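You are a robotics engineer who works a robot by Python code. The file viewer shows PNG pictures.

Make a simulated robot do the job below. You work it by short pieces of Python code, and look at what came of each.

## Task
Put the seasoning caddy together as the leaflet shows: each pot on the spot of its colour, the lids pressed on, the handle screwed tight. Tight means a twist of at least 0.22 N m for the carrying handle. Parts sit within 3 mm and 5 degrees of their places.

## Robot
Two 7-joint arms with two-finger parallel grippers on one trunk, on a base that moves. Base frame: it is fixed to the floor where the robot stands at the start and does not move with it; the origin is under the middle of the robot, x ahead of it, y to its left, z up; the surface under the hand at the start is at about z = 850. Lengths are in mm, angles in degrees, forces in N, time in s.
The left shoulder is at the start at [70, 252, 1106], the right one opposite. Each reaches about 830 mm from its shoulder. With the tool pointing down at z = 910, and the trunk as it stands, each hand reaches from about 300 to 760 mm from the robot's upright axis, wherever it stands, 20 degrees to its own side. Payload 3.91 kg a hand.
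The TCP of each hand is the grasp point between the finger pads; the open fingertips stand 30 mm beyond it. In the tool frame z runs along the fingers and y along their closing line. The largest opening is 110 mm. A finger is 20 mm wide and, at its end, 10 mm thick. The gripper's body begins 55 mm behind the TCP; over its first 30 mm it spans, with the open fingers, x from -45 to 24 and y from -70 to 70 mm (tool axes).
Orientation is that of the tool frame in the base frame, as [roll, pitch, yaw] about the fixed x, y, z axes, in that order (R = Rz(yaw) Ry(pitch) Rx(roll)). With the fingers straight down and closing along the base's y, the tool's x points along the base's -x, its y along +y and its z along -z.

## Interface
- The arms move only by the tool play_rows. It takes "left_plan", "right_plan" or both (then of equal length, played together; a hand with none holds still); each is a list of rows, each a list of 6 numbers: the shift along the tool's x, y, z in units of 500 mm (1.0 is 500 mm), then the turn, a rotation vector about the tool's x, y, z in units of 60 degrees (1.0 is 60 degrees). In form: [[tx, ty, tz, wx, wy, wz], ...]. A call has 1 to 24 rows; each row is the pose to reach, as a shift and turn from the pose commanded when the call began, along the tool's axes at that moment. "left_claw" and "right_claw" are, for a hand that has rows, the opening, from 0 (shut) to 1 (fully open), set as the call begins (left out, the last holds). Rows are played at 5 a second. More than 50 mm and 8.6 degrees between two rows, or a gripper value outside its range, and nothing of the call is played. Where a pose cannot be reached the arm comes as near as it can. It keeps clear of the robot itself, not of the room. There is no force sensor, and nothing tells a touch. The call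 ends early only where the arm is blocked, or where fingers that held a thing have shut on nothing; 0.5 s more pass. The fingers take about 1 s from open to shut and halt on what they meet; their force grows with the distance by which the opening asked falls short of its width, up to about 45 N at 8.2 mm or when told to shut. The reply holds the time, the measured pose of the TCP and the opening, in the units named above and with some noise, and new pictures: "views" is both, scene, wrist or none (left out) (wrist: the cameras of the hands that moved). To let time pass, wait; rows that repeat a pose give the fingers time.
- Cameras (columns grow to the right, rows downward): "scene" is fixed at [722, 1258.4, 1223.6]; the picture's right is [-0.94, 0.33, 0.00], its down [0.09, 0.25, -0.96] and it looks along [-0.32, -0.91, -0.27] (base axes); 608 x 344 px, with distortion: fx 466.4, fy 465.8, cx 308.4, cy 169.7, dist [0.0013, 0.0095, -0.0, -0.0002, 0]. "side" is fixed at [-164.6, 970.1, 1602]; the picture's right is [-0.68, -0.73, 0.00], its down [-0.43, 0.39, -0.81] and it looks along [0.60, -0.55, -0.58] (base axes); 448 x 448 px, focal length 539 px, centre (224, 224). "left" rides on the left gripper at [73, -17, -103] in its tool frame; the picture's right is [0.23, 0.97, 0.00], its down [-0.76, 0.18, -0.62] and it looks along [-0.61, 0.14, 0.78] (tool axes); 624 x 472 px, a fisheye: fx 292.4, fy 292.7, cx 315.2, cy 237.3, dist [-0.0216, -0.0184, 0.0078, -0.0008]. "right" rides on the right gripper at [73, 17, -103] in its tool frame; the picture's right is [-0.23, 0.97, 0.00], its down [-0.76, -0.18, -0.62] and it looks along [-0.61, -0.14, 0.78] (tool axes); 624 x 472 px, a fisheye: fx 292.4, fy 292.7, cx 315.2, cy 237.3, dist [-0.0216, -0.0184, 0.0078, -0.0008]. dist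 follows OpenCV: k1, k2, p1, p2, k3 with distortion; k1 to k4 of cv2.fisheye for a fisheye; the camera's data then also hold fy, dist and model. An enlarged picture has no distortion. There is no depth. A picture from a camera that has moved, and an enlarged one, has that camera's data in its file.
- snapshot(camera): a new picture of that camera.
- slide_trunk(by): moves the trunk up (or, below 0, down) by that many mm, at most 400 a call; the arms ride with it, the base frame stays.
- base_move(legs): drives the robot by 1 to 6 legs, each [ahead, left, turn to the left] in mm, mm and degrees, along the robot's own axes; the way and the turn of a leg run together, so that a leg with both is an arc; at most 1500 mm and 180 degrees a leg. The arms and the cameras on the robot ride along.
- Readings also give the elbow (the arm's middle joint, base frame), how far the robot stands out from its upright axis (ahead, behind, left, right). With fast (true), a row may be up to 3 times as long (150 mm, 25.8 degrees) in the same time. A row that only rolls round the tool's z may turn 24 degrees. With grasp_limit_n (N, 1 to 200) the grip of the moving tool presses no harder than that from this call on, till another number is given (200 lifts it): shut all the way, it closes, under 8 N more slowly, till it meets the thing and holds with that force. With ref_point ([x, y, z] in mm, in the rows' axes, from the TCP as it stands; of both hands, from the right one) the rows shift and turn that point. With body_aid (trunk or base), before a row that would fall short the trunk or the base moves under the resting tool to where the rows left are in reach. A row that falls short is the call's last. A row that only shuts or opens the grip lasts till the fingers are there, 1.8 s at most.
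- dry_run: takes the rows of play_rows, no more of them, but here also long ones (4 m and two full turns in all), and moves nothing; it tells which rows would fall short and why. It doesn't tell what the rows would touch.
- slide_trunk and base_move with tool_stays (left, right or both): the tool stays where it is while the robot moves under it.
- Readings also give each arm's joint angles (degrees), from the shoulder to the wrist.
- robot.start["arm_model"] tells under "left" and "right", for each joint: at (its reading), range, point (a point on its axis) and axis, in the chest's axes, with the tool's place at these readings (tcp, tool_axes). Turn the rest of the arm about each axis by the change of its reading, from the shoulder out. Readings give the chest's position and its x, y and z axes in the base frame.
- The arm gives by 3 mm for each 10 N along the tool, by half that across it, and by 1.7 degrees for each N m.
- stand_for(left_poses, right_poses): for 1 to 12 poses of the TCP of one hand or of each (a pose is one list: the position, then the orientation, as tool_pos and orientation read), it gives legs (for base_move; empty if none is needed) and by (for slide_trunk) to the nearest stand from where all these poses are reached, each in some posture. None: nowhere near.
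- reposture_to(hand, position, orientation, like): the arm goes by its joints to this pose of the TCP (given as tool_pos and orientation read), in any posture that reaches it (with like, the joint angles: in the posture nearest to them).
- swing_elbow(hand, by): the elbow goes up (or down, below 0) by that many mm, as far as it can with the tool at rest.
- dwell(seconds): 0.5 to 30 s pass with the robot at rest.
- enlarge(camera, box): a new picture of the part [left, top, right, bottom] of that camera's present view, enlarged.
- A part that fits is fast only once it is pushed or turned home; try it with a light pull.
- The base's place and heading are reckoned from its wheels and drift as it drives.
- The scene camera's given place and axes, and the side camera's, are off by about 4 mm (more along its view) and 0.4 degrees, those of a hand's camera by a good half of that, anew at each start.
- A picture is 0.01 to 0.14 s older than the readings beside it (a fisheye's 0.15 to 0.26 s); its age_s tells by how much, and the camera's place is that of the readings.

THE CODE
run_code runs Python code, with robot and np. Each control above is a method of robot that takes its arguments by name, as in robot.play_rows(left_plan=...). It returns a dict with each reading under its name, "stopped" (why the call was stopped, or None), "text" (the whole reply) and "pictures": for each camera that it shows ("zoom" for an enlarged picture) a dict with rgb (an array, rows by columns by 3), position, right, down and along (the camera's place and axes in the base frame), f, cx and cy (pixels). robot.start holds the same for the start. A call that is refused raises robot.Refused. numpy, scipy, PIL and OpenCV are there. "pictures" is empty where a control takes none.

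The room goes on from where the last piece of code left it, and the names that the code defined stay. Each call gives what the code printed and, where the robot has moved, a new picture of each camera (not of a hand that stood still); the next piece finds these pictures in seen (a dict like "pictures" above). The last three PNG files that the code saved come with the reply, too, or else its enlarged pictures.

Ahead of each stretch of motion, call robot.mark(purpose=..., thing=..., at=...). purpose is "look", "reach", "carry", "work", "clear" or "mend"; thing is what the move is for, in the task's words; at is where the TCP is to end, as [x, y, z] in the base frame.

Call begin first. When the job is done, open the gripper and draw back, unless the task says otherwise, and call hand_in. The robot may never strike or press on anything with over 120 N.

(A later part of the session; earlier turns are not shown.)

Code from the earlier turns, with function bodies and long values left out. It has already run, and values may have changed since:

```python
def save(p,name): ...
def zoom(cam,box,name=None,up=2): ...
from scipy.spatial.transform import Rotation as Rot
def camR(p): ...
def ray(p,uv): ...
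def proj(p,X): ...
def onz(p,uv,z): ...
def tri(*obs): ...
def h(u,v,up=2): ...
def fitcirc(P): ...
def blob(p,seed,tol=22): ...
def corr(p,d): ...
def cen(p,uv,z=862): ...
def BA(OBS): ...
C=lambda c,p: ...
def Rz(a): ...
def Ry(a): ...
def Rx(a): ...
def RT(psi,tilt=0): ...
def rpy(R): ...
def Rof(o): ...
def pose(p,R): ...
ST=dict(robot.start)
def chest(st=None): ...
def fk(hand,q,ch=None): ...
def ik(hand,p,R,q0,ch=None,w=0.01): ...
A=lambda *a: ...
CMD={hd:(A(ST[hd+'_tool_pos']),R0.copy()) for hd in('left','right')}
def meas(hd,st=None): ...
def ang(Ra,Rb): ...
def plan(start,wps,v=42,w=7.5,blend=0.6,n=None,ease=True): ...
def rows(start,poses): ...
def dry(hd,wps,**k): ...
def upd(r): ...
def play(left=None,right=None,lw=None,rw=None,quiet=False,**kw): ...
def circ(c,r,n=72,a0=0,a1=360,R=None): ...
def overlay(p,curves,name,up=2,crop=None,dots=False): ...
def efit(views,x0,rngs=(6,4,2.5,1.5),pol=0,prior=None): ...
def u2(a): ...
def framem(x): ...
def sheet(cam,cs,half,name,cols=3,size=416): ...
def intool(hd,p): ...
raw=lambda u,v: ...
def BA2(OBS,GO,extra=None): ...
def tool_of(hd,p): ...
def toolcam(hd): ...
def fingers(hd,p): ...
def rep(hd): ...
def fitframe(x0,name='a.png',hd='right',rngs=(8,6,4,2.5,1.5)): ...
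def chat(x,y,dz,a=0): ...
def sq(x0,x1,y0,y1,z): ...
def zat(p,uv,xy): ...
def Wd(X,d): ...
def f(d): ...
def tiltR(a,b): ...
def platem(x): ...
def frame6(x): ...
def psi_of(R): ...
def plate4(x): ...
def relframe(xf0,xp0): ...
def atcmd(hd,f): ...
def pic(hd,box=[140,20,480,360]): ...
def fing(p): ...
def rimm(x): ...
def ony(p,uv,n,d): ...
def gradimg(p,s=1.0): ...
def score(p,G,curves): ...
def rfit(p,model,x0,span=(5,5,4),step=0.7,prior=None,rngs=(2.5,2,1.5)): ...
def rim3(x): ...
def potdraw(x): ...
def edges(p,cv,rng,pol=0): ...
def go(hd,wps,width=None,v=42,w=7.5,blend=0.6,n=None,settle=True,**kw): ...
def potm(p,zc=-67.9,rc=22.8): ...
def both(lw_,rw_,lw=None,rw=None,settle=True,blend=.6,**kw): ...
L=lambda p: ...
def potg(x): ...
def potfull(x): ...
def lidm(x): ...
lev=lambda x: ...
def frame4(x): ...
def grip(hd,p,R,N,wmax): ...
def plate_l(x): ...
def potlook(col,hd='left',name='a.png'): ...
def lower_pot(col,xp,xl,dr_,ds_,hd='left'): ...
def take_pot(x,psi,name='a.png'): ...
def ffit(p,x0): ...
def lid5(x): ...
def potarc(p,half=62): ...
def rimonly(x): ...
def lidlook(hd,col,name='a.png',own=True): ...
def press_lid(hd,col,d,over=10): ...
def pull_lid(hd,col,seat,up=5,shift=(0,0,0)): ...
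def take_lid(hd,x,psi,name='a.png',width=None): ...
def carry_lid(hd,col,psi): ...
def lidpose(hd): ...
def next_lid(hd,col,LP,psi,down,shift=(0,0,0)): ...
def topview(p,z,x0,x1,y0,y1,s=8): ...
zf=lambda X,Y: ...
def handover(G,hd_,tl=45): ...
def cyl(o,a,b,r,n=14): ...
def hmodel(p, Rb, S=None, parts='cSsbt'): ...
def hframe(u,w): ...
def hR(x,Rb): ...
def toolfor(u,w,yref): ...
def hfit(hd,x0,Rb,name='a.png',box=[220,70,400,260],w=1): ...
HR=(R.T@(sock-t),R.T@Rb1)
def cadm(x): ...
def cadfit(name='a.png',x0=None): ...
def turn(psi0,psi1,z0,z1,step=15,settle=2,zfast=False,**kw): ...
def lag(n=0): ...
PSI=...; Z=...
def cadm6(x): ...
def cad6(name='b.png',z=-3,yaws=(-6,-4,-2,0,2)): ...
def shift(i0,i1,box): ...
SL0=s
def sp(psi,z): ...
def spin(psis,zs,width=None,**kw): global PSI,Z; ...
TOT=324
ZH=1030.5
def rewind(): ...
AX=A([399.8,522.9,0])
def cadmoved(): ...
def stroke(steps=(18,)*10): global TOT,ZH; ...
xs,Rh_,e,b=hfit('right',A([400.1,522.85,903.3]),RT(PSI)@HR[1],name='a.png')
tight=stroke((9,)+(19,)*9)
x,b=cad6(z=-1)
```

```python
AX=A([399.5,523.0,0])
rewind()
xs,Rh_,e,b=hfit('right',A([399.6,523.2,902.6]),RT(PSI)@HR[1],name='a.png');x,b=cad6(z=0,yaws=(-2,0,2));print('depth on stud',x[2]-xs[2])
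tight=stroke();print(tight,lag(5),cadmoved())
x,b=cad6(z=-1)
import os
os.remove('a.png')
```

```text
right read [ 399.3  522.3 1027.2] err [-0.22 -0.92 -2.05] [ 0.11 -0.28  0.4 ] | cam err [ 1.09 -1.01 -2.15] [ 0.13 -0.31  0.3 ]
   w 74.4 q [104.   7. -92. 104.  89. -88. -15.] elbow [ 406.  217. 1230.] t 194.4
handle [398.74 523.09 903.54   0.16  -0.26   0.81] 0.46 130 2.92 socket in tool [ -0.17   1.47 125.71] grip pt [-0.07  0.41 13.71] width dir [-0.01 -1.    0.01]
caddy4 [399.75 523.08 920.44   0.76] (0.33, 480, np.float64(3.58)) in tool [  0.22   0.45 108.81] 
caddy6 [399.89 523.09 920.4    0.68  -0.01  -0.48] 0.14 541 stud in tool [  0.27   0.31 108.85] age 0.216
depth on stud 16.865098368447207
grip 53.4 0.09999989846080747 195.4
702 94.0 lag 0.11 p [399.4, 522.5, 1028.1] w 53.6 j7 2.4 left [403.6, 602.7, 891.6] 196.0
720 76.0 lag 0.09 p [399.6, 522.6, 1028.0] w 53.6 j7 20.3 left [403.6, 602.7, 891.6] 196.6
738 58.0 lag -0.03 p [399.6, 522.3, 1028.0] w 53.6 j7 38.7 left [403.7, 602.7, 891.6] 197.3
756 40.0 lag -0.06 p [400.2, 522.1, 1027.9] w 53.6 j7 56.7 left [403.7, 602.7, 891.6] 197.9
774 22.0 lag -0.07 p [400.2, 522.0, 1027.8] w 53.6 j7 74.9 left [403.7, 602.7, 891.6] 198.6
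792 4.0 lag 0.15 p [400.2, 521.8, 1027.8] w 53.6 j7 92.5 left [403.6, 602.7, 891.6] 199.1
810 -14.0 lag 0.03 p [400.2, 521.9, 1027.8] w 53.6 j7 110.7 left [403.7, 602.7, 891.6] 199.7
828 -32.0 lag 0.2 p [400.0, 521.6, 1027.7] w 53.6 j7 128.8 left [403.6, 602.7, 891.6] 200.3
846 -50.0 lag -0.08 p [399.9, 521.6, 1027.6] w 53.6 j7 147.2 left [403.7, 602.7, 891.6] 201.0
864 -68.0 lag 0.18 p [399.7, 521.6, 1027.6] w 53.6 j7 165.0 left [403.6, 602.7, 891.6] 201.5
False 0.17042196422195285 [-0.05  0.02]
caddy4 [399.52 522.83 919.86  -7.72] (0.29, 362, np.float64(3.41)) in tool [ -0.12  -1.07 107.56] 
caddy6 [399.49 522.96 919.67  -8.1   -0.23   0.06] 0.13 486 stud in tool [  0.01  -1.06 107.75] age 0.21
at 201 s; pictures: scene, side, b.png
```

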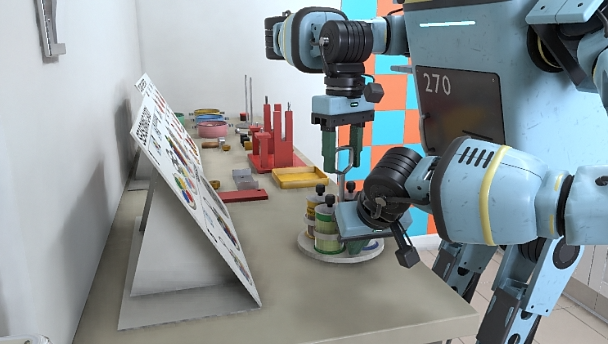

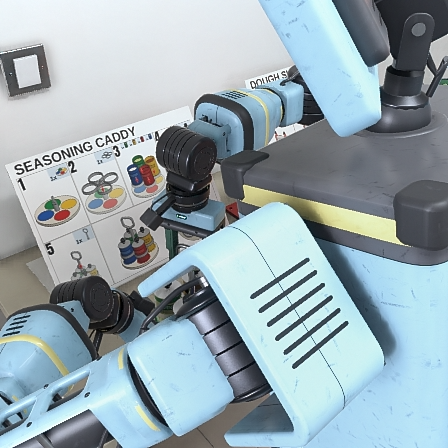

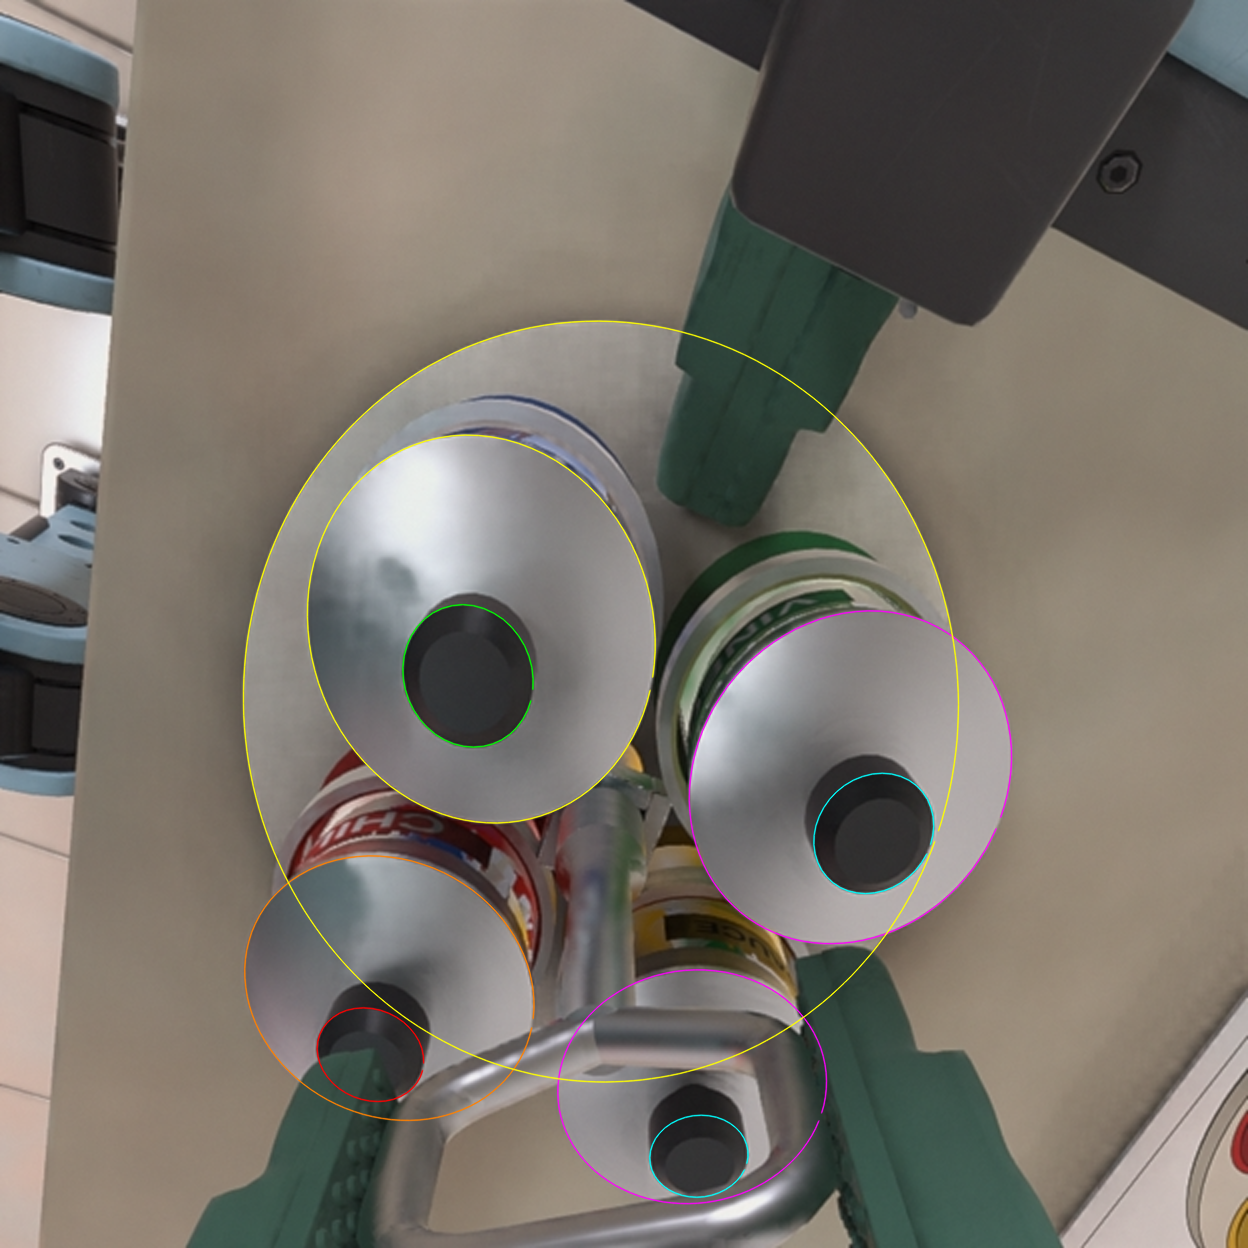

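```python
def depth():
    x,b=cad6(z=0.5,yaws=(-2,0,2));t,R=b['tool']
    Rb=RT(PSI)@A([[0,-1,0],[-1,0,0],[0,0,-1.]]);best=None
    bb=pic('right',[220,70,400,260]);t2,R2=bb['tool'];st=R.T@(x[:3]-t);ax_=R.T@Rot.from_rotvec(np.radians([x[4],x[5],0])).as_matrix()[:,2]
    def m(y):
        so=t2+R2@(st-y[0]*ax_);a=R2@ax_
        return hmodel(bb,Rb)(np.r_[so[0]+y[1],so[1]+y[2],so[2],np.degrees(-a[1])+y[3],np.degrees(a[0])+y[4],y[5]])
    G=gradimg(bb,1.3);sc=[(score(bb,G,m([d,0,0,0,0,yw])),d,yw) for d in np.arange(13,23,0.25) for yw in (-1,0,1)]
    s_,d,yw=max(sc);y,e,n=efit([(bb,m)],A([d,0,0,0,0,yw]),rngs=(2,1.5),prior=lambda y:y[1:5]*10)
    overlay(bb,m(y),'a.png');print('DEPTH',TOT,d,y,e,n);return y[0]
rewind();depth()
tight=stroke();print(tight,lag(5),cadmoved())
os.remove('b.png')
```

```text
right read [ 400.5  522.3 1027.4] err [ 0.98 -0.92 -1.23] [0.32 0.02 0.4 ] | cam err [ 1.44 -1.35 -1.31] [0.38 0.09 0.24]
   w 74.5 q [104.   7. -92. 104.  89. -87. -16.] elbow [ 406.  215. 1232.] t 204.4
caddy4 [398.86 523.15 919.37   3.29] (0.46, 326, np.float64(3.1)) in tool [  0.47   0.79 109.26] 
caddy6 [398.8  523.11 921.08   4.25   0.19   0.05] 0.21 425 stud in tool [  0.48   0.86 107.54] age 0.207
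DEPTH 864 16.5 [16.63 -0.09 -0.1  -0.07  0.08  1.2 ] 0.18 151
grip 53.6 -0.0003490658504097668 205.4
882 94.0 lag 0.34 p [398.9, 522.6, 1026.1] w 53.6 j7 2.8 left [404.7, 602.7, 892.0] 206.0
900 76.0 lag 0.33 p [399.0, 522.7, 1026.0] w 53.6 j7 20.9 left [404.8, 602.7, 892.0] 206.7
918 58.0 lag 0.34 p [399.1, 522.7, 1026.0] w 53.6 j7 38.8 left [404.7, 602.8, 892.0] 207.2
936 40.0 lag 0.4 p [399.4, 522.8, 1025.9] w 53.6 j7 56.6 left [404.8, 602.7, 892.0] 207.8
954 22.0 lag 0.34 p [400.9, 522.8, 1026.1] w 53.6 j7 74.6 left [404.8, 602.8, 892.0] 208.4
972 4.0 lag 0.27 p [400.9, 522.8, 1026.1] w 53.1 j7 92.6 left [404.8, 602.8, 892.0] 209.0
990 -14.0 lag 0.23 p [401.0, 522.7, 1026.0] w 53.1 j7 110.5 left [404.8, 602.8, 892.0] 209.6
1008 -32.0 lag 0.11 p [401.1, 522.5, 1025.9] w 53.1 j7 128.6 left [404.8, 602.8, 892.0] 210.3
1026 -50.0 lag 0.33 p [401.1, 522.3, 1025.9] w 53.1 j7 146.0 left [404.8, 602.8, 892.0] 210.8
1044 -68.0 lag 0.21 p [400.5, 521.8, 1026.3] w 53.1 j7 164.3 left [404.8, 602.7, 892.0] 211.4
False 0.1825002401475063 [0.1  0.02]
at 211 s; pictures: scene, side, a.png
```

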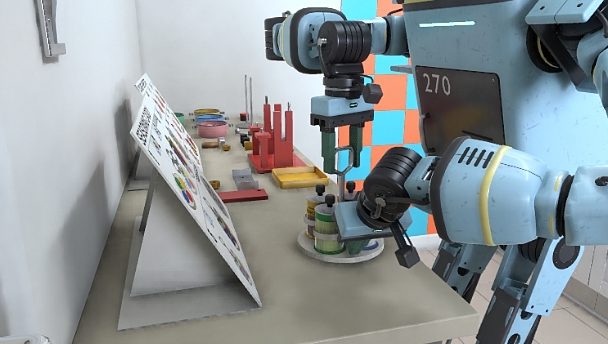

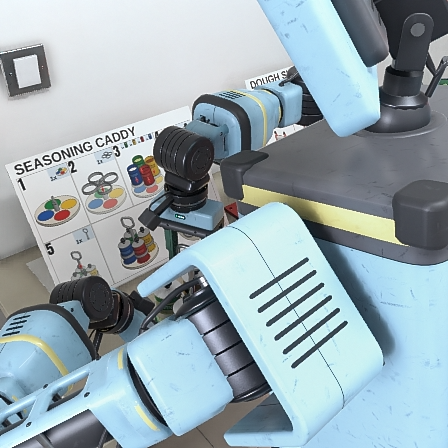

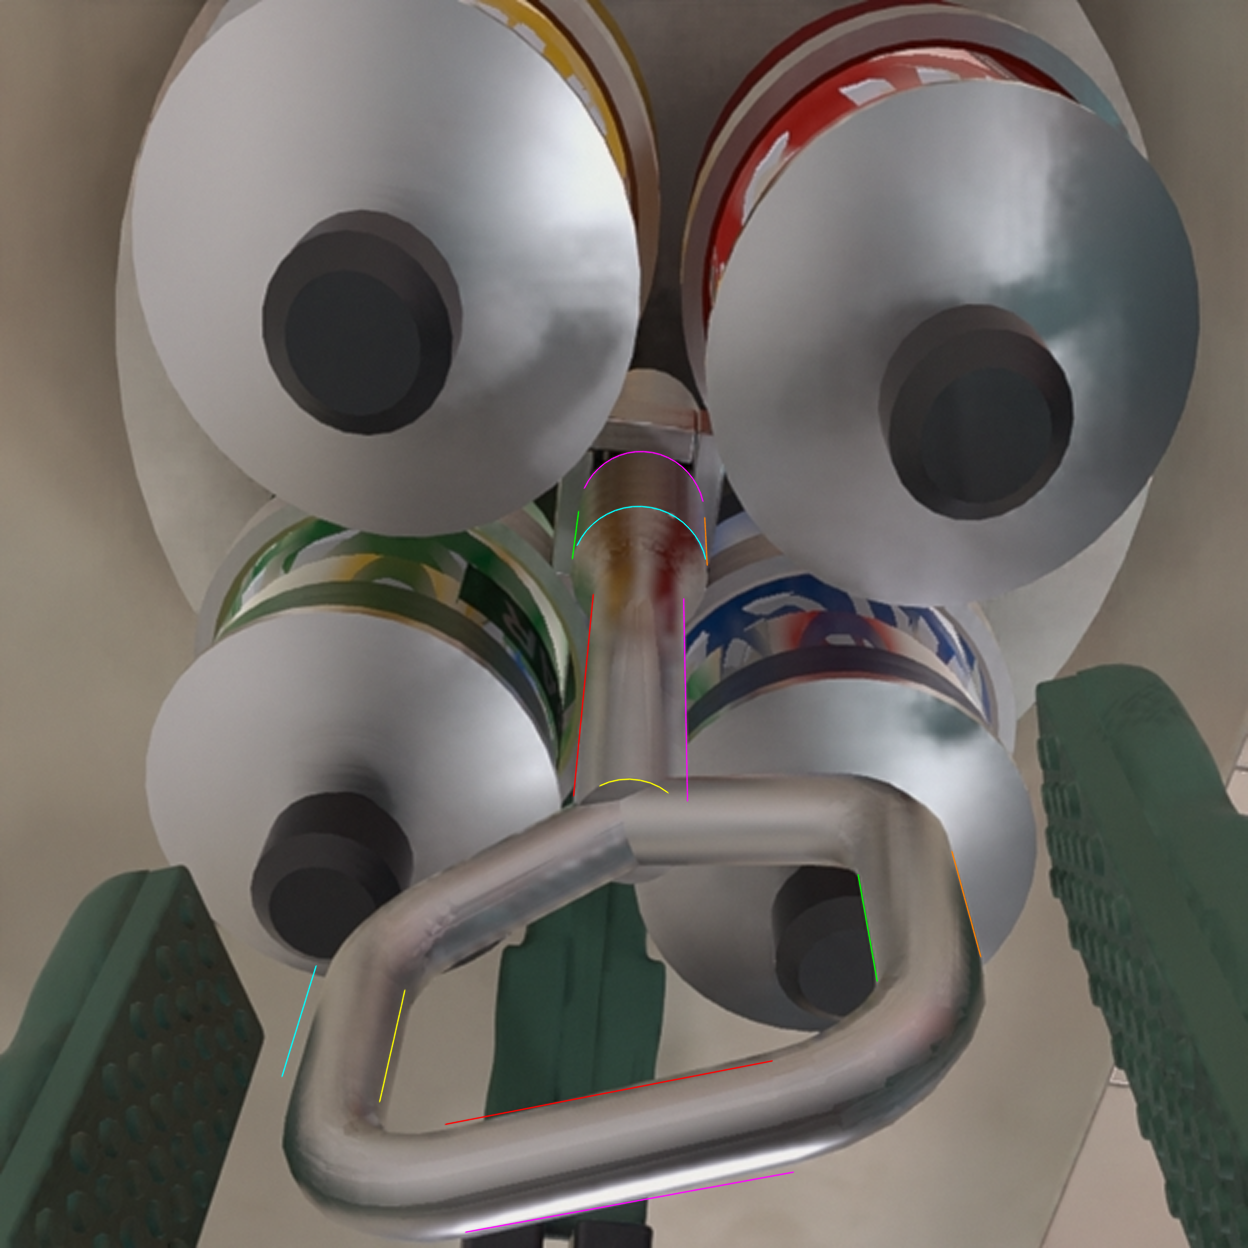

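```python
zS=zoom('scene',[280,120,420,275],'c.png',up=1)
def depth(yaws=(-2,0,2,4,6),held=False):
    x,b=cad6(z=0.5,yaws=yaws);t,R=b['tool']
    Rb=RT(PSI+(0 if held else x[3]))@A([[0,-1,0],[-1,0,0],[0,0,-1.]]);best=None
    bb=pic('right',[220,70,400,260]);t2,R2=bb['tool'];st=R.T@(x[:3]-t);ax_=R.T@Rot.from_rotvec(np.radians([x[4],x[5],0])).as_matrix()[:,2]
    def m(y):
        so=t2+R2@(st-y[0]*ax_);a=R2@ax_
        return hmodel(bb,Rb)(np.r_[so[0]+y[1],so[1]+y[2],so[2],np.degrees(-a[1])+y[3],np.degrees(a[0])+y[4],y[5]])
    G=gradimg(bb,1.3);sc=[(score(bb,G,m([d,0,0,0,0,yw])),d,yw) for d in np.arange(13,23,0.25) for yw in (-1,0,1)]
    s_,d,yw=max(sc);y,e,n=efit([(bb,m)],A([d,0,0,0,0,yw]),rngs=(2.5,2,1.5),prior=lambda y:y[1:5]*4)
    overlay(bb,m(y),'a.png');print('DEPTH',TOT,d,y,e,n);return y[0]
depth((-8,-6,-4,-2,0),True)
```

```text
caddy4 [398.96 522.57 919.49  -2.93] (0.24, 483, np.float64(3.49)) in tool [  0.13   0.62 107.31] 
caddy6 [398.95 522.54 919.59  -2.92  -0.19   0.07] 0.13 481 stud in tool [  0.09   0.6  107.21] age 0.185
DEPTH 1044 17.75 [17.74  0.11  0.04 -0.01 -0.01 -0.92] 0.2 181
at 211 s; pictures: c.png, b.png, a.png
```

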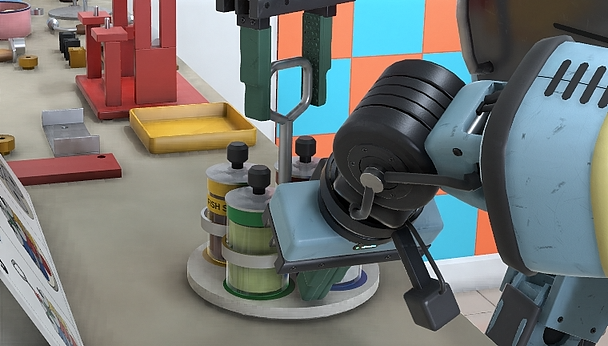

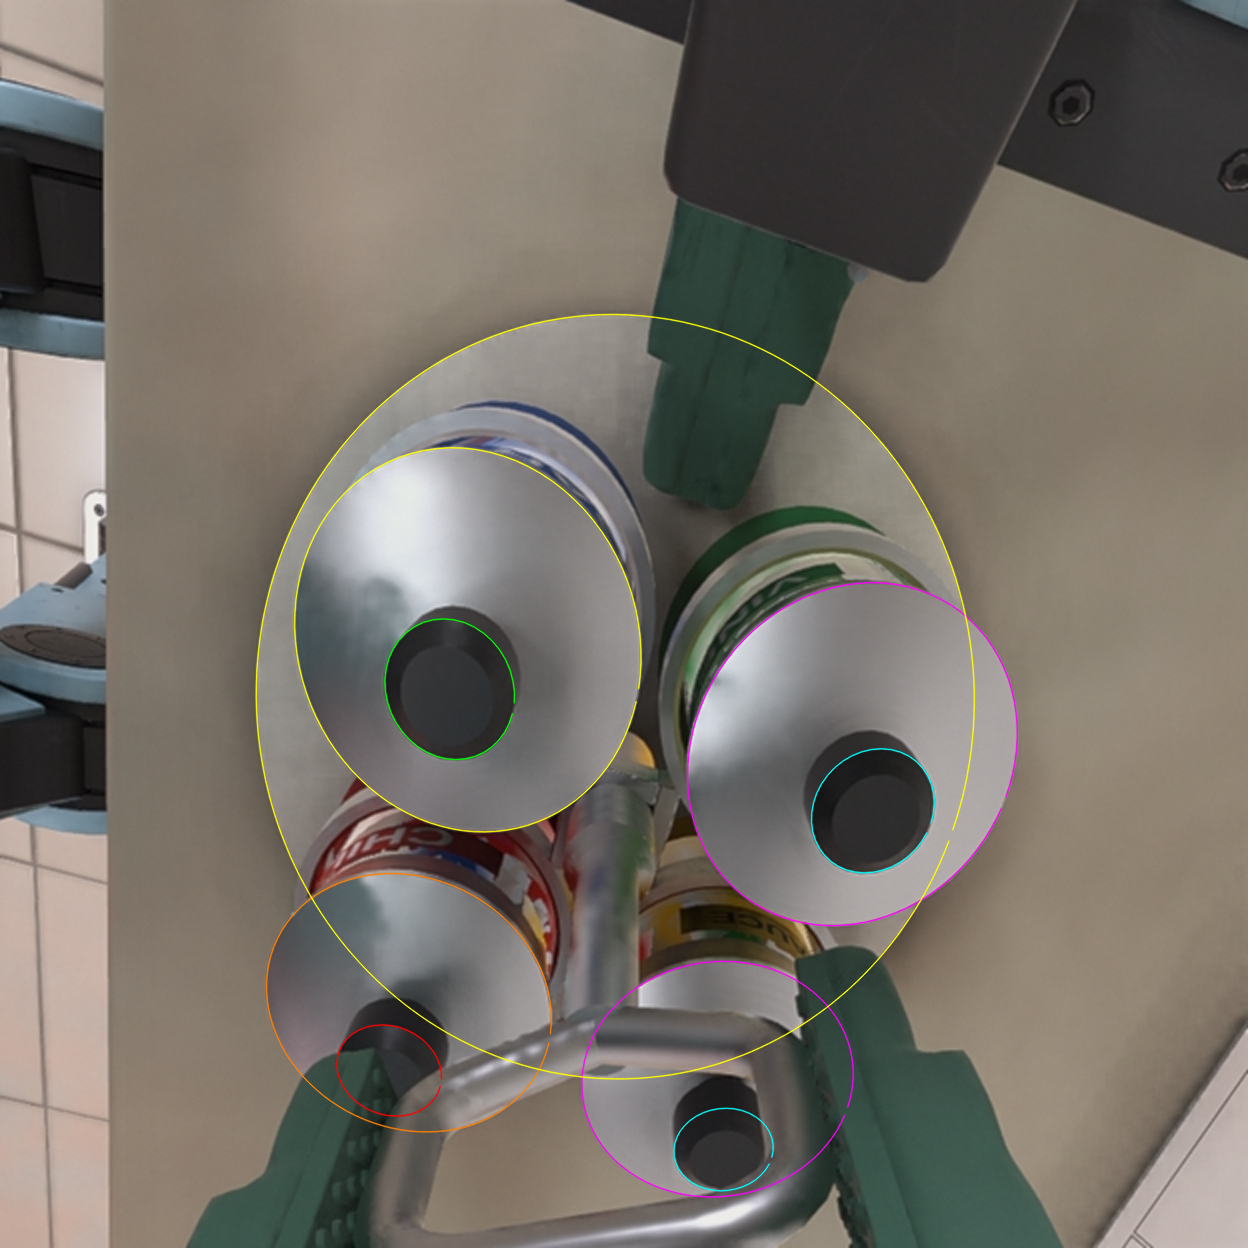

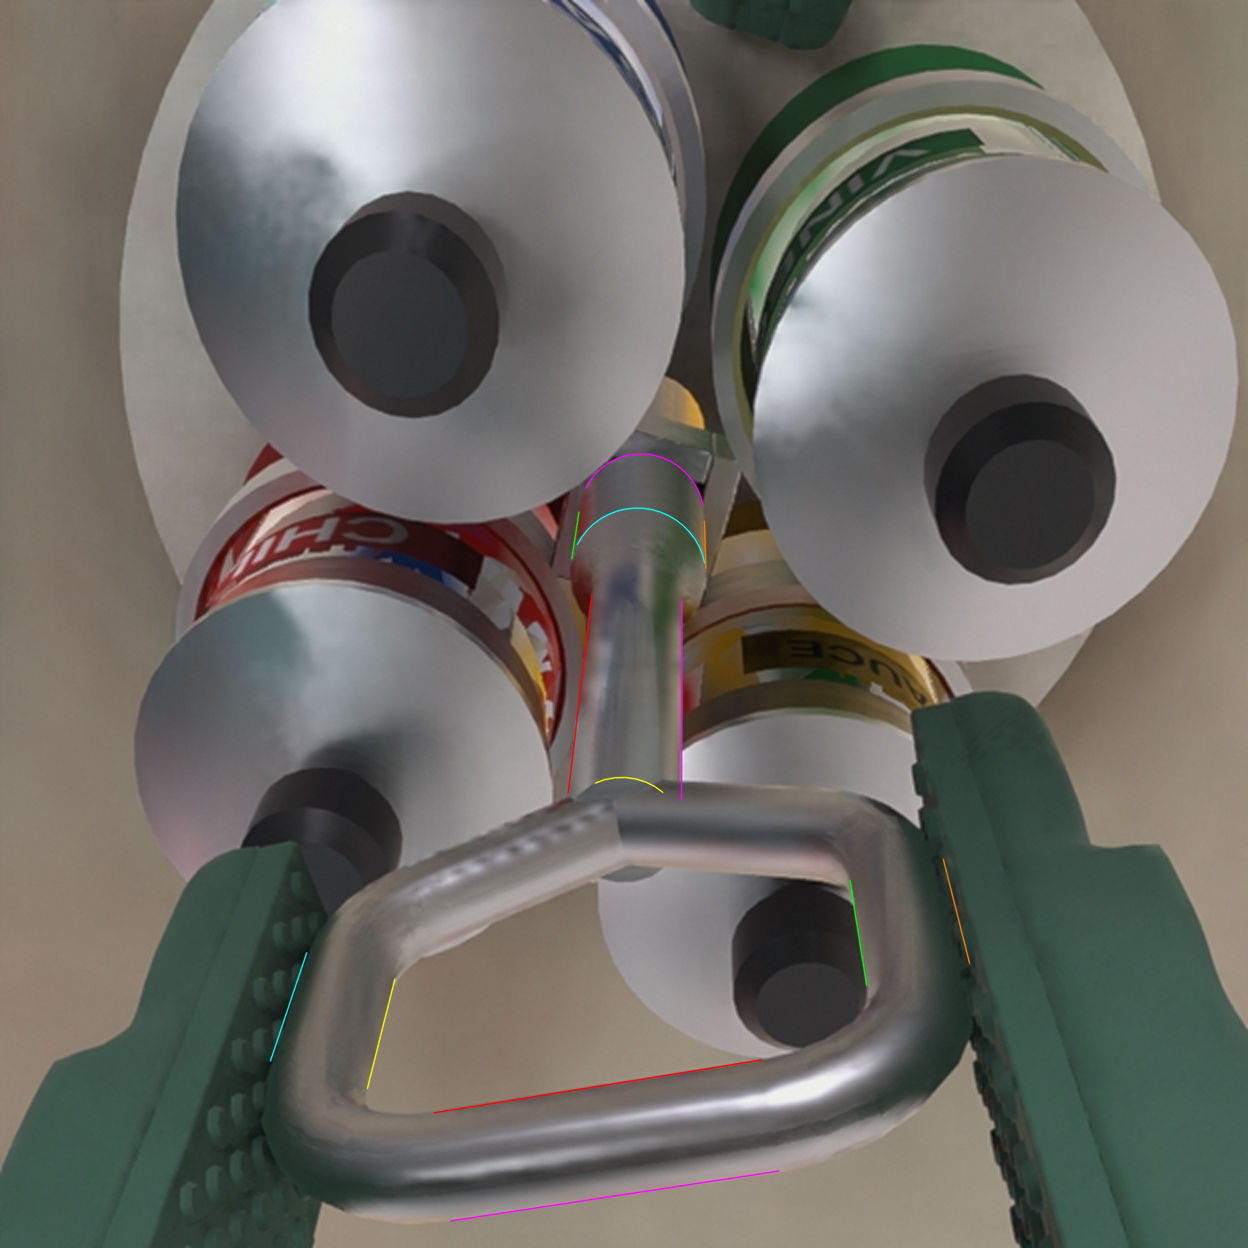

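```python
AX=A([399.3,522.9,0])
for k in range(2):
    rewind()
    tight=stroke();mv=cadmoved();print(tight,lag(5),mv)
    if tight or np.abs(mv).max()>1: break
depth((-8,-6,-4,-2,0),True);os.remove('b.png')
```

```text
right read [ 400.1  521.7 1025.1] err [ 0.78 -1.42 -2.9 ] [ 0.3 -0.2  0.1] | cam err [ 1.75 -1.39 -1.77] [ 0.27 -0.08 -0.07]
   w 74.3 q [104.   7. -92. 104.  89. -88. -15.] elbow [ 407.  214. 1224.] t 214.6
grip 53.4 0.3999990861458521 215.6
1062 94.0 lag -0.0 p [399.6, 522.6, 1024.9] w 53.4 j7 2.6 left [404.8, 602.7, 892.0] 216.2
1080 76.0 lag -0.21 p [399.6, 522.5, 1024.9] w 53.4 j7 20.7 left [404.8, 602.7, 892.0] 216.9
1098 58.0 lag -0.01 p [399.7, 522.4, 1024.8] w 53.4 j7 38.5 left [404.8, 602.7, 892.0] 217.4
1116 40.0 lag -0.15 p [399.6, 522.3, 1024.7] w 53.4 j7 56.7 left [404.8, 602.7, 892.0] 218.0
1134 22.0 lag 0.16 p [399.6, 522.2, 1024.6] w 53.4 j7 74.4 left [404.8, 602.7, 892.0] 218.5
1152 4.0 lag 0.0 p [399.6, 522.5, 1024.7] w 53.4 j7 92.7 left [404.8, 602.7, 892.0] 219.1
1170 -14.0 lag -0.08 p [400.4, 522.5, 1025.1] w 53.4 j7 110.9 left [404.8, 602.7, 892.0] 219.6
1188 -32.0 lag -0.0 p [400.3, 522.5, 1025.1] w 53.4 j7 129.1 left [404.8, 602.7, 892.0] 220.3
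1206 -50.0 lag 0.2 p [400.3, 522.5, 1025.0] w 53.4 j7 146.9 left [404.8, 602.7, 892.0] 220.9
1224 -68.0 lag 0.12 p [400.1, 522.5, 1024.9] w 53.4 j7 164.9 left [404.8, 602.7, 892.0] 221.4
False 0.12620047051035257 [0.07 0.07]
right read [ 400.7  521.9 1024.6] err [ 1.38 -1.22 -2.78] [ 0.08 -0.19  0.1 ] | cam err [ 2.36 -1.5  -1.53] [0.11 0.01 0.03]
   w 74.4 q [104.   7. -93. 104.  89. -87. -15.] elbow [ 408.  213. 1228.] t 224.5
grip 53.5 0.2995616876712787 225.5
1242 94.0 lag 0.32 p [400.1, 519.8, 1025.4] w 53.5 j7 2.6 left [404.8, 602.6, 892.0] 226.1
1260 76.0 lag 0.35 p [399.8, 519.7, 1025.3] w 53.5 j7 20.7 left [404.7, 602.5, 892.0] 226.7
1278 58.0 lag 0.43 p [398.9, 520.6, 1024.9] w 53.5 j7 38.6 left [404.7, 602.4, 892.0] 227.3
1296 40.0 lag 0.43 p [399.0, 520.9, 1024.8] w 53.5 j7 56.6 left [404.7, 602.4, 892.0] 227.9
1314 22.0 lag 0.47 p [399.7, 520.6, 1024.4] w 53.5 j7 74.4 left [404.7, 602.4, 892.0] 228.5
1332 4.0 lag 0.38 p [399.6, 521.0, 1024.3] w 53.5 j7 92.4 left [404.7, 602.4, 892.0] 229.1
1350 -14.0 lag 0.4 p [399.1, 522.2, 1024.4] w 53.5 j7 110.3 left [404.7, 602.4, 892.0] 229.7
1368 -32.0 lag 0.51 p [399.4, 522.5, 1024.3] w 53.5 j7 128.0 left [404.7, 602.4, 892.0] 230.3
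1386 -50.0 lag 0.24 p [400.8, 522.7, 1024.7] w 53.5 j7 146.3 left [404.7, 602.4, 892.0] 231.0
1404 -68.0 lag 0.18 p [401.2, 522.8, 1024.6] w 53.5 j7 164.1 left [404.7, 602.4, 892.0] 231.6
False 0.14430977550633353 [0.81 0.27]
caddy4 [399.33 521.28 920.19  -1.39] (0.22, 502, np.float64(3.5)) in tool [ -1.34   0.59 105.36] 
caddy6 [399.31 521.25 920.2   -1.39  -0.07   0.15] 0.14 496 stud in tool [ -1.36   0.56 105.35] age 0.185
DEPTH 1404 19.0 [19.08  0.07 -0.01  0.01 -0.04 -0.99] 0.2 193
at 232 s; pictures: scene, side, a.png
```

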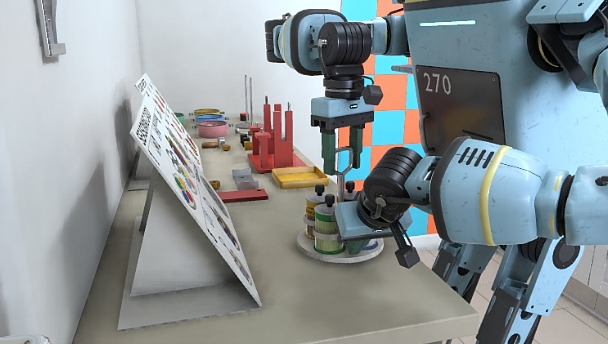

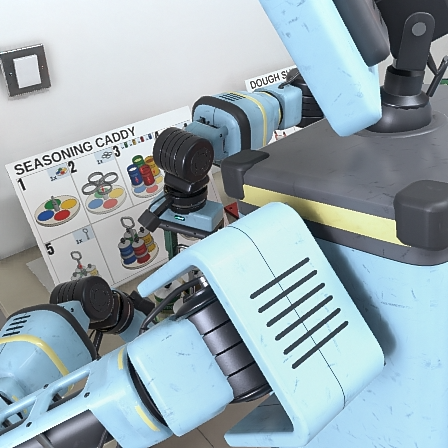

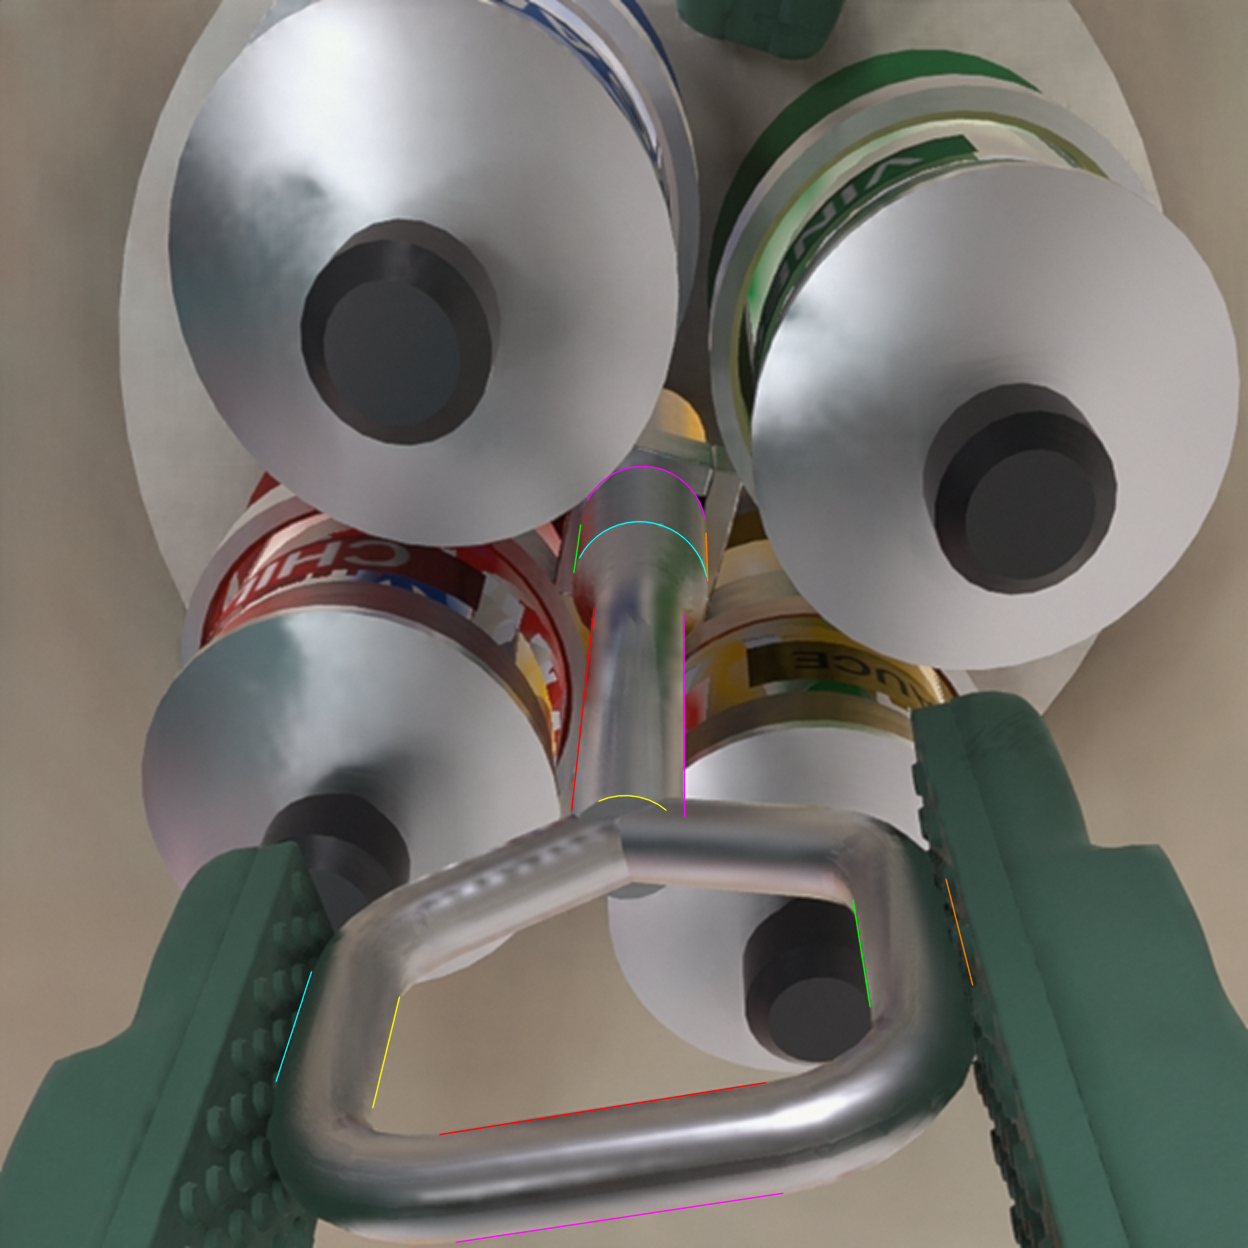

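```python
OFF=A([0.2,0.1,0])
def sp(psi,z): 
    R=RT(psi);p=AX-R@OFF;p[2]=z;return (p,R)
def stroke(steps=(15,)*12):
    global TOT,ZH,OFF,AX
    robot.mark(purpose="work",thing="carrying handle",at=[float(a) for a in sp(-68,ZH-1.6)[0]])
    r=spin([PSI],[ZH],width=0,grasp_limit_n=45)
    if ST['right_width']>54.5: r=spin([PSI],[ZH],width=0,grasp_limit_n=45)
    print('grip',ST['right_width'],lag(2),ST['clock']);assert 50<ST['right_width']<56
    for d in steps:
        ZH-=d/360*1.25;TOT+=d
        r=spin([PSI-d]*2,[ZH-1.2]*2)
        lg=lag(2);print(TOT,PSI,'lag',round(lg,2),'p',ST['right_tool_pos'],'w',ST['right_width'],'j7',ST['right_joint angles'][6],'left',ST['left_tool_pos'],ST['clock'])
        if r['stopped'] or lg>0.6: return True
    return False
AX=A([399.3,522.5,0])
SL0=robot.snapshot(camera='left')['pictures']['left']
rewind()
x,b=cad6(z=1,yaws=(-2,0,2,4,6));t,R=b['tool'];ax_=Rot.from_rotvec(np.radians([x[4],x[5],0])).as_matrix()[:,2]
g=x[:3]+93*ax_;print('grip pt',g,R.T@(g-t))
assert np.linalg.norm(g[:2]-AX[:2])<3
AX=A([g[0],g[1],0]);OFF=A([0.,0,0])
tight=stroke();mv=cadmoved();print(tight,lag(5),mv)
depth((-8,-6,-4,-2,0),True);os.remove('b.png')
```

```text
right read [ 400.7  521.1 1025. ] err [ 1.38 -1.62 -1.75] [0.19 0.08 0.3 ] | cam err [ 3.72 -1.19 -2.94] [0.08 0.08 0.2 ]
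   w 74.5 q [103.   7. -92. 103.  89. -88. -16.] elbow [ 406.  213. 1223.] t 234.4
caddy4 [398.35 522.65 921.24   3.5 ] (0.29, 472, np.float64(3.67)) in tool [ -0.02   0.89 105.51] 
caddy6 [398.32 522.68 921.45   3.64   0.05  -0.14] 0.14 536 stud in tool [ -0.06   0.9  105.31] age 0.182
grip pt [ 398.09  522.59 1014.44] [-0.31  1.18 12.31]
grip 53.5 0.24684061388963566 235.2
1419 97.0 lag -0.26 p [399.7, 521.1, 1024.4] w 53.5 j7 -0.3 left [404.8, 602.4, 892.0] 235.9
1434 82.0 lag 0.21 p [399.6, 521.0, 1024.3] w 53.5 j7 14.3 left [404.8, 602.4, 892.0] 236.4
1449 67.0 lag 0.49 p [399.5, 521.0, 1024.3] w 53.5 j7 29.1 left [404.8, 602.4, 892.0] 236.9
1464 52.0 lag 1.05 p [399.4, 520.9, 1024.2] w 53.5 j7 43.5 left [404.8, 602.4, 892.0] 237.4
True 1.034966793117835 [-0.02 -0.12]
caddy4 [398.37 523.01 920.86  -6.04] (0.23, 533, np.float64(3.6)) in tool [ -0.47  -0.59 104.48] 
caddy6 [398.39 522.99 920.85  -6.05  -0.1   -0.15] 0.14 531 stud in tool [ -0.47  -0.61 104.49] age 0.213
DEPTH 1464 19.5 [19.07 -0.08 -0.04  0.05 -0.06  0.2 ] 0.29 193
at 237 s; pictures: scene, right, side, a.png
```

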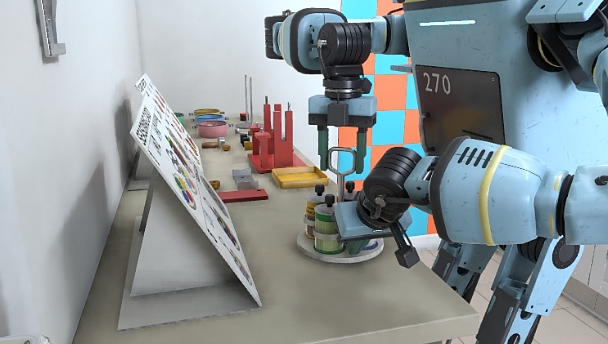

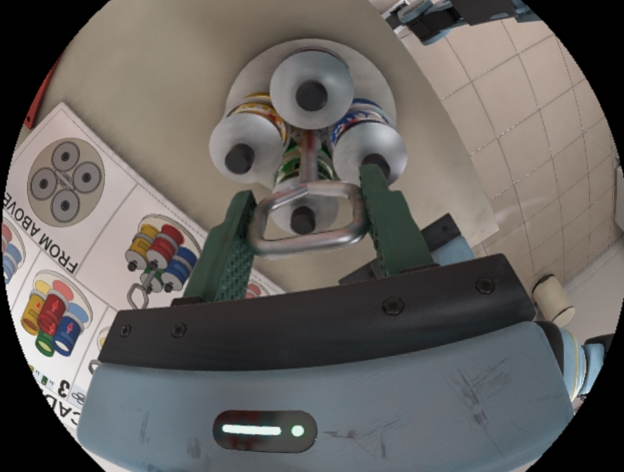

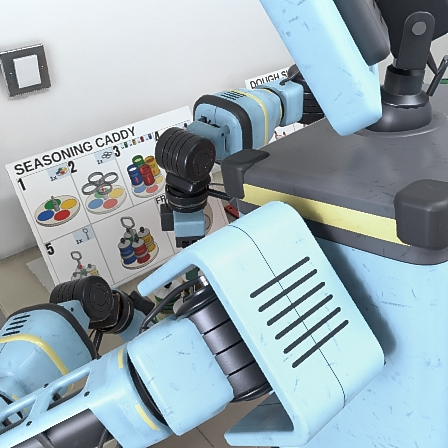

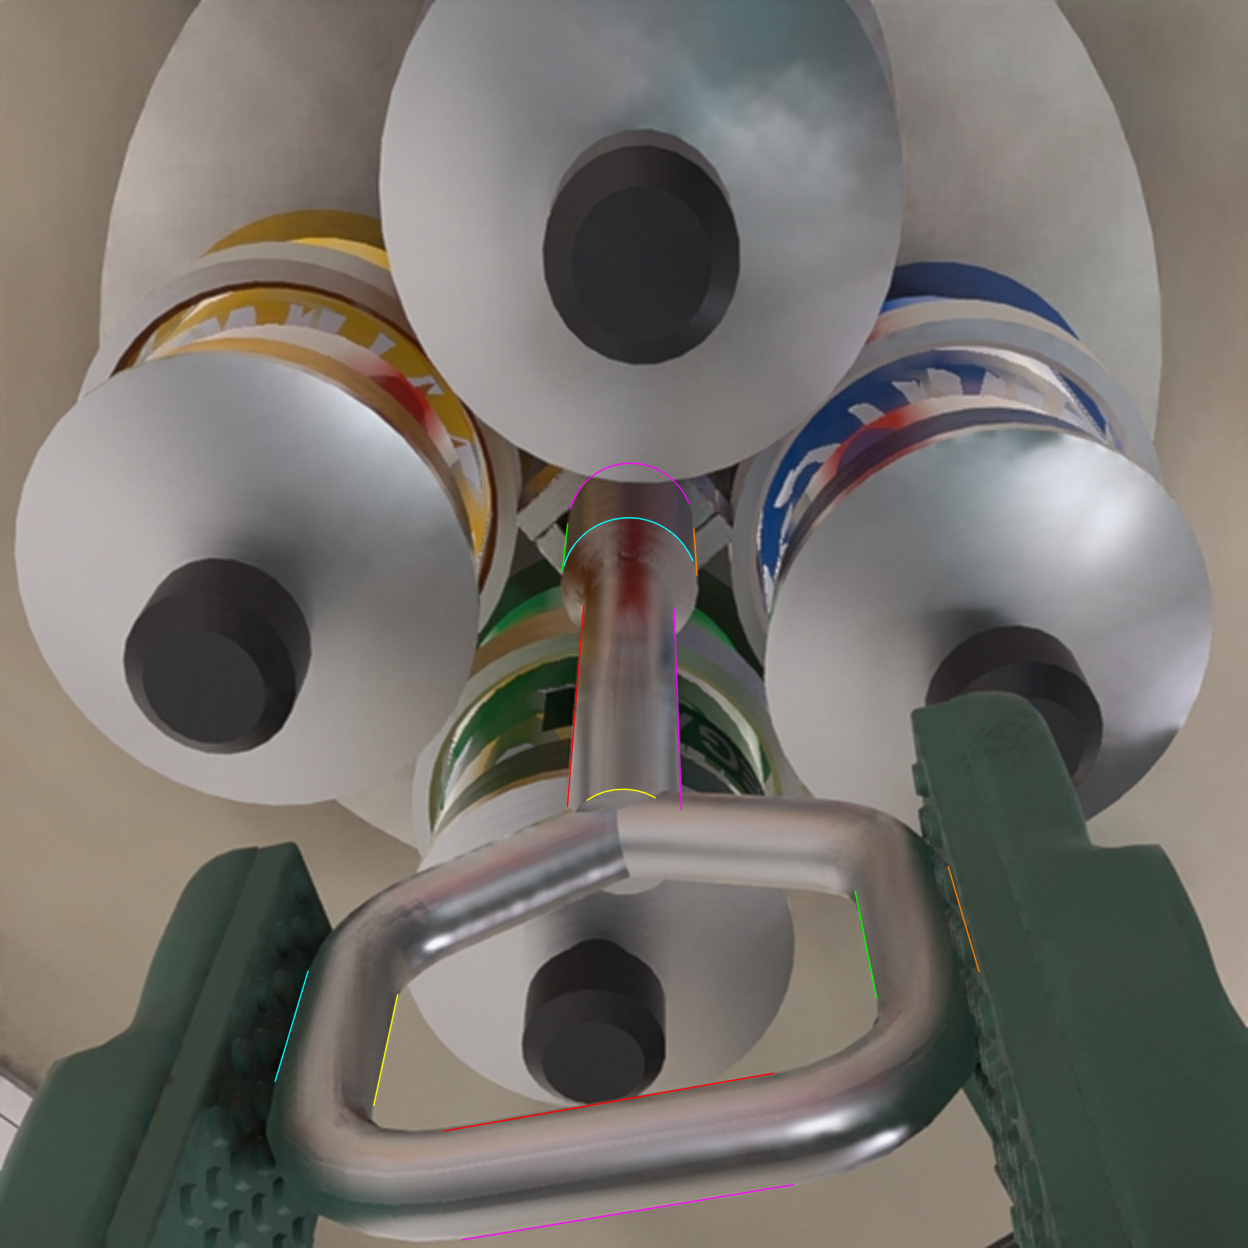

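```python
r=robot.dwell(seconds=0.5);upd(r);rep('right');print('lag',lag(8),ST['right_joint angles'],cadmoved())
x,b=cad6(z=1,yaws=(-4,-2,0));os.remove('b.png')
```

```text
right read [ 399.4  520.9 1024.2] err [ 1.31 -1.69 -1.14] [0.23 0.46 0.8 ] | cam err [ 2.71 -2.35 -1.51] [0.27 0.29 0.67]
   w 53.5 q [103.   7. -92. 104.  88. -88.  44.] elbow [ 406.  210. 1224.] t 237.9
lag 0.6817977784049486 [102.6, 6.9, -92.0, 103.6, 88.5, -87.9, 43.8] [-0.01 -0.13]
caddy4 [398.24 523.02 920.9   -0.02] (0.2, 529, np.float64(3.65)) in tool [ -0.49  -0.67 104.44] 
caddy6 [398.25 523.02 920.88  -0.    -0.1   -0.08] 0.14 536 stud in tool [ -0.49  -0.69 104.46] age 0.19
at 238 s; pictures: scene, side, 760_zoom.png
```

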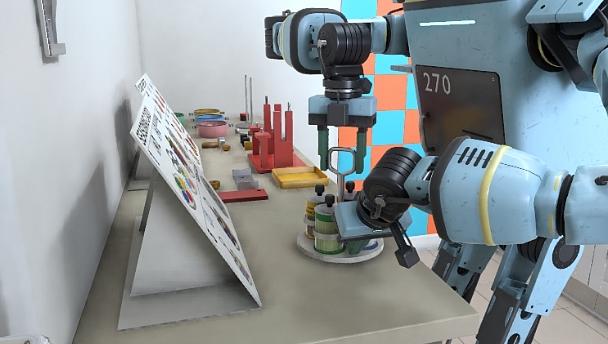

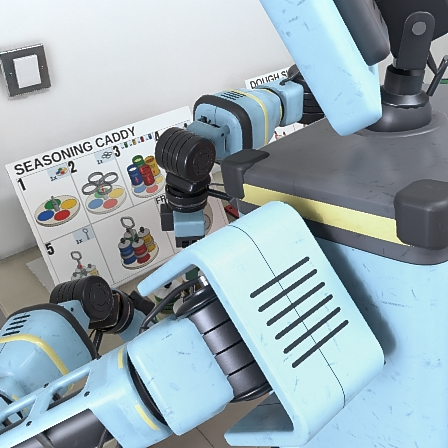

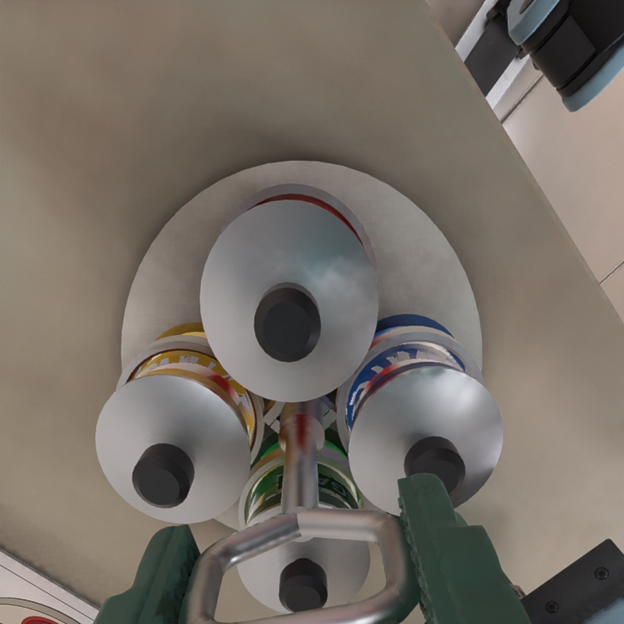

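```python
robot.mark(purpose="work",thing="carrying handle",at=[float(a) for a in sp(PSI-8,Z)[0]])
r=spin([PSI-3,PSI-6,PSI-8,PSI-8,PSI-8],[Z]*5);TOT+=8
rep('right');print('lag',lag(8),ST['right_joint angles'],cadmoved(),ST['left_tool_pos'])
depth((-4,-2,0),True);os.remove('b.png')
```

```text
right read [ 399.4  520.8 1023.7] err [ 1.31 -1.79 -1.64] [0.43 0.7  1.3 ] | cam err [ 2.12 -2.54 -1.13] [0.68 0.69 1.26]
   w 53.5 q [102.   7. -92. 104.  89. -88.  51.] elbow [ 406.  211. 1223.] t 238.9
lag 1.267666484546472 [102.2, 7.2, -91.7, 103.6, 88.6, -87.9, 51.0] [-0.03 -0.07] [404.8, 602.4, 892.0]
caddy4 [398.67 523.4  921.07  -0.04] (0.24, 519, np.float64(3.58)) in tool [ -1.17  -1.45 104.26] 
caddy6 [398.68 523.39 921.11  -0.04  -0.1   -0.15] 0.15 517 stud in tool [ -1.17  -1.47 104.22] age 0.195
DEPTH 1472 19.5 [19.15 -0.05 -0.02  0.03 -0.07  1.45] 0.27 189
at 239 s; pictures: scene, right, side, a.png
```

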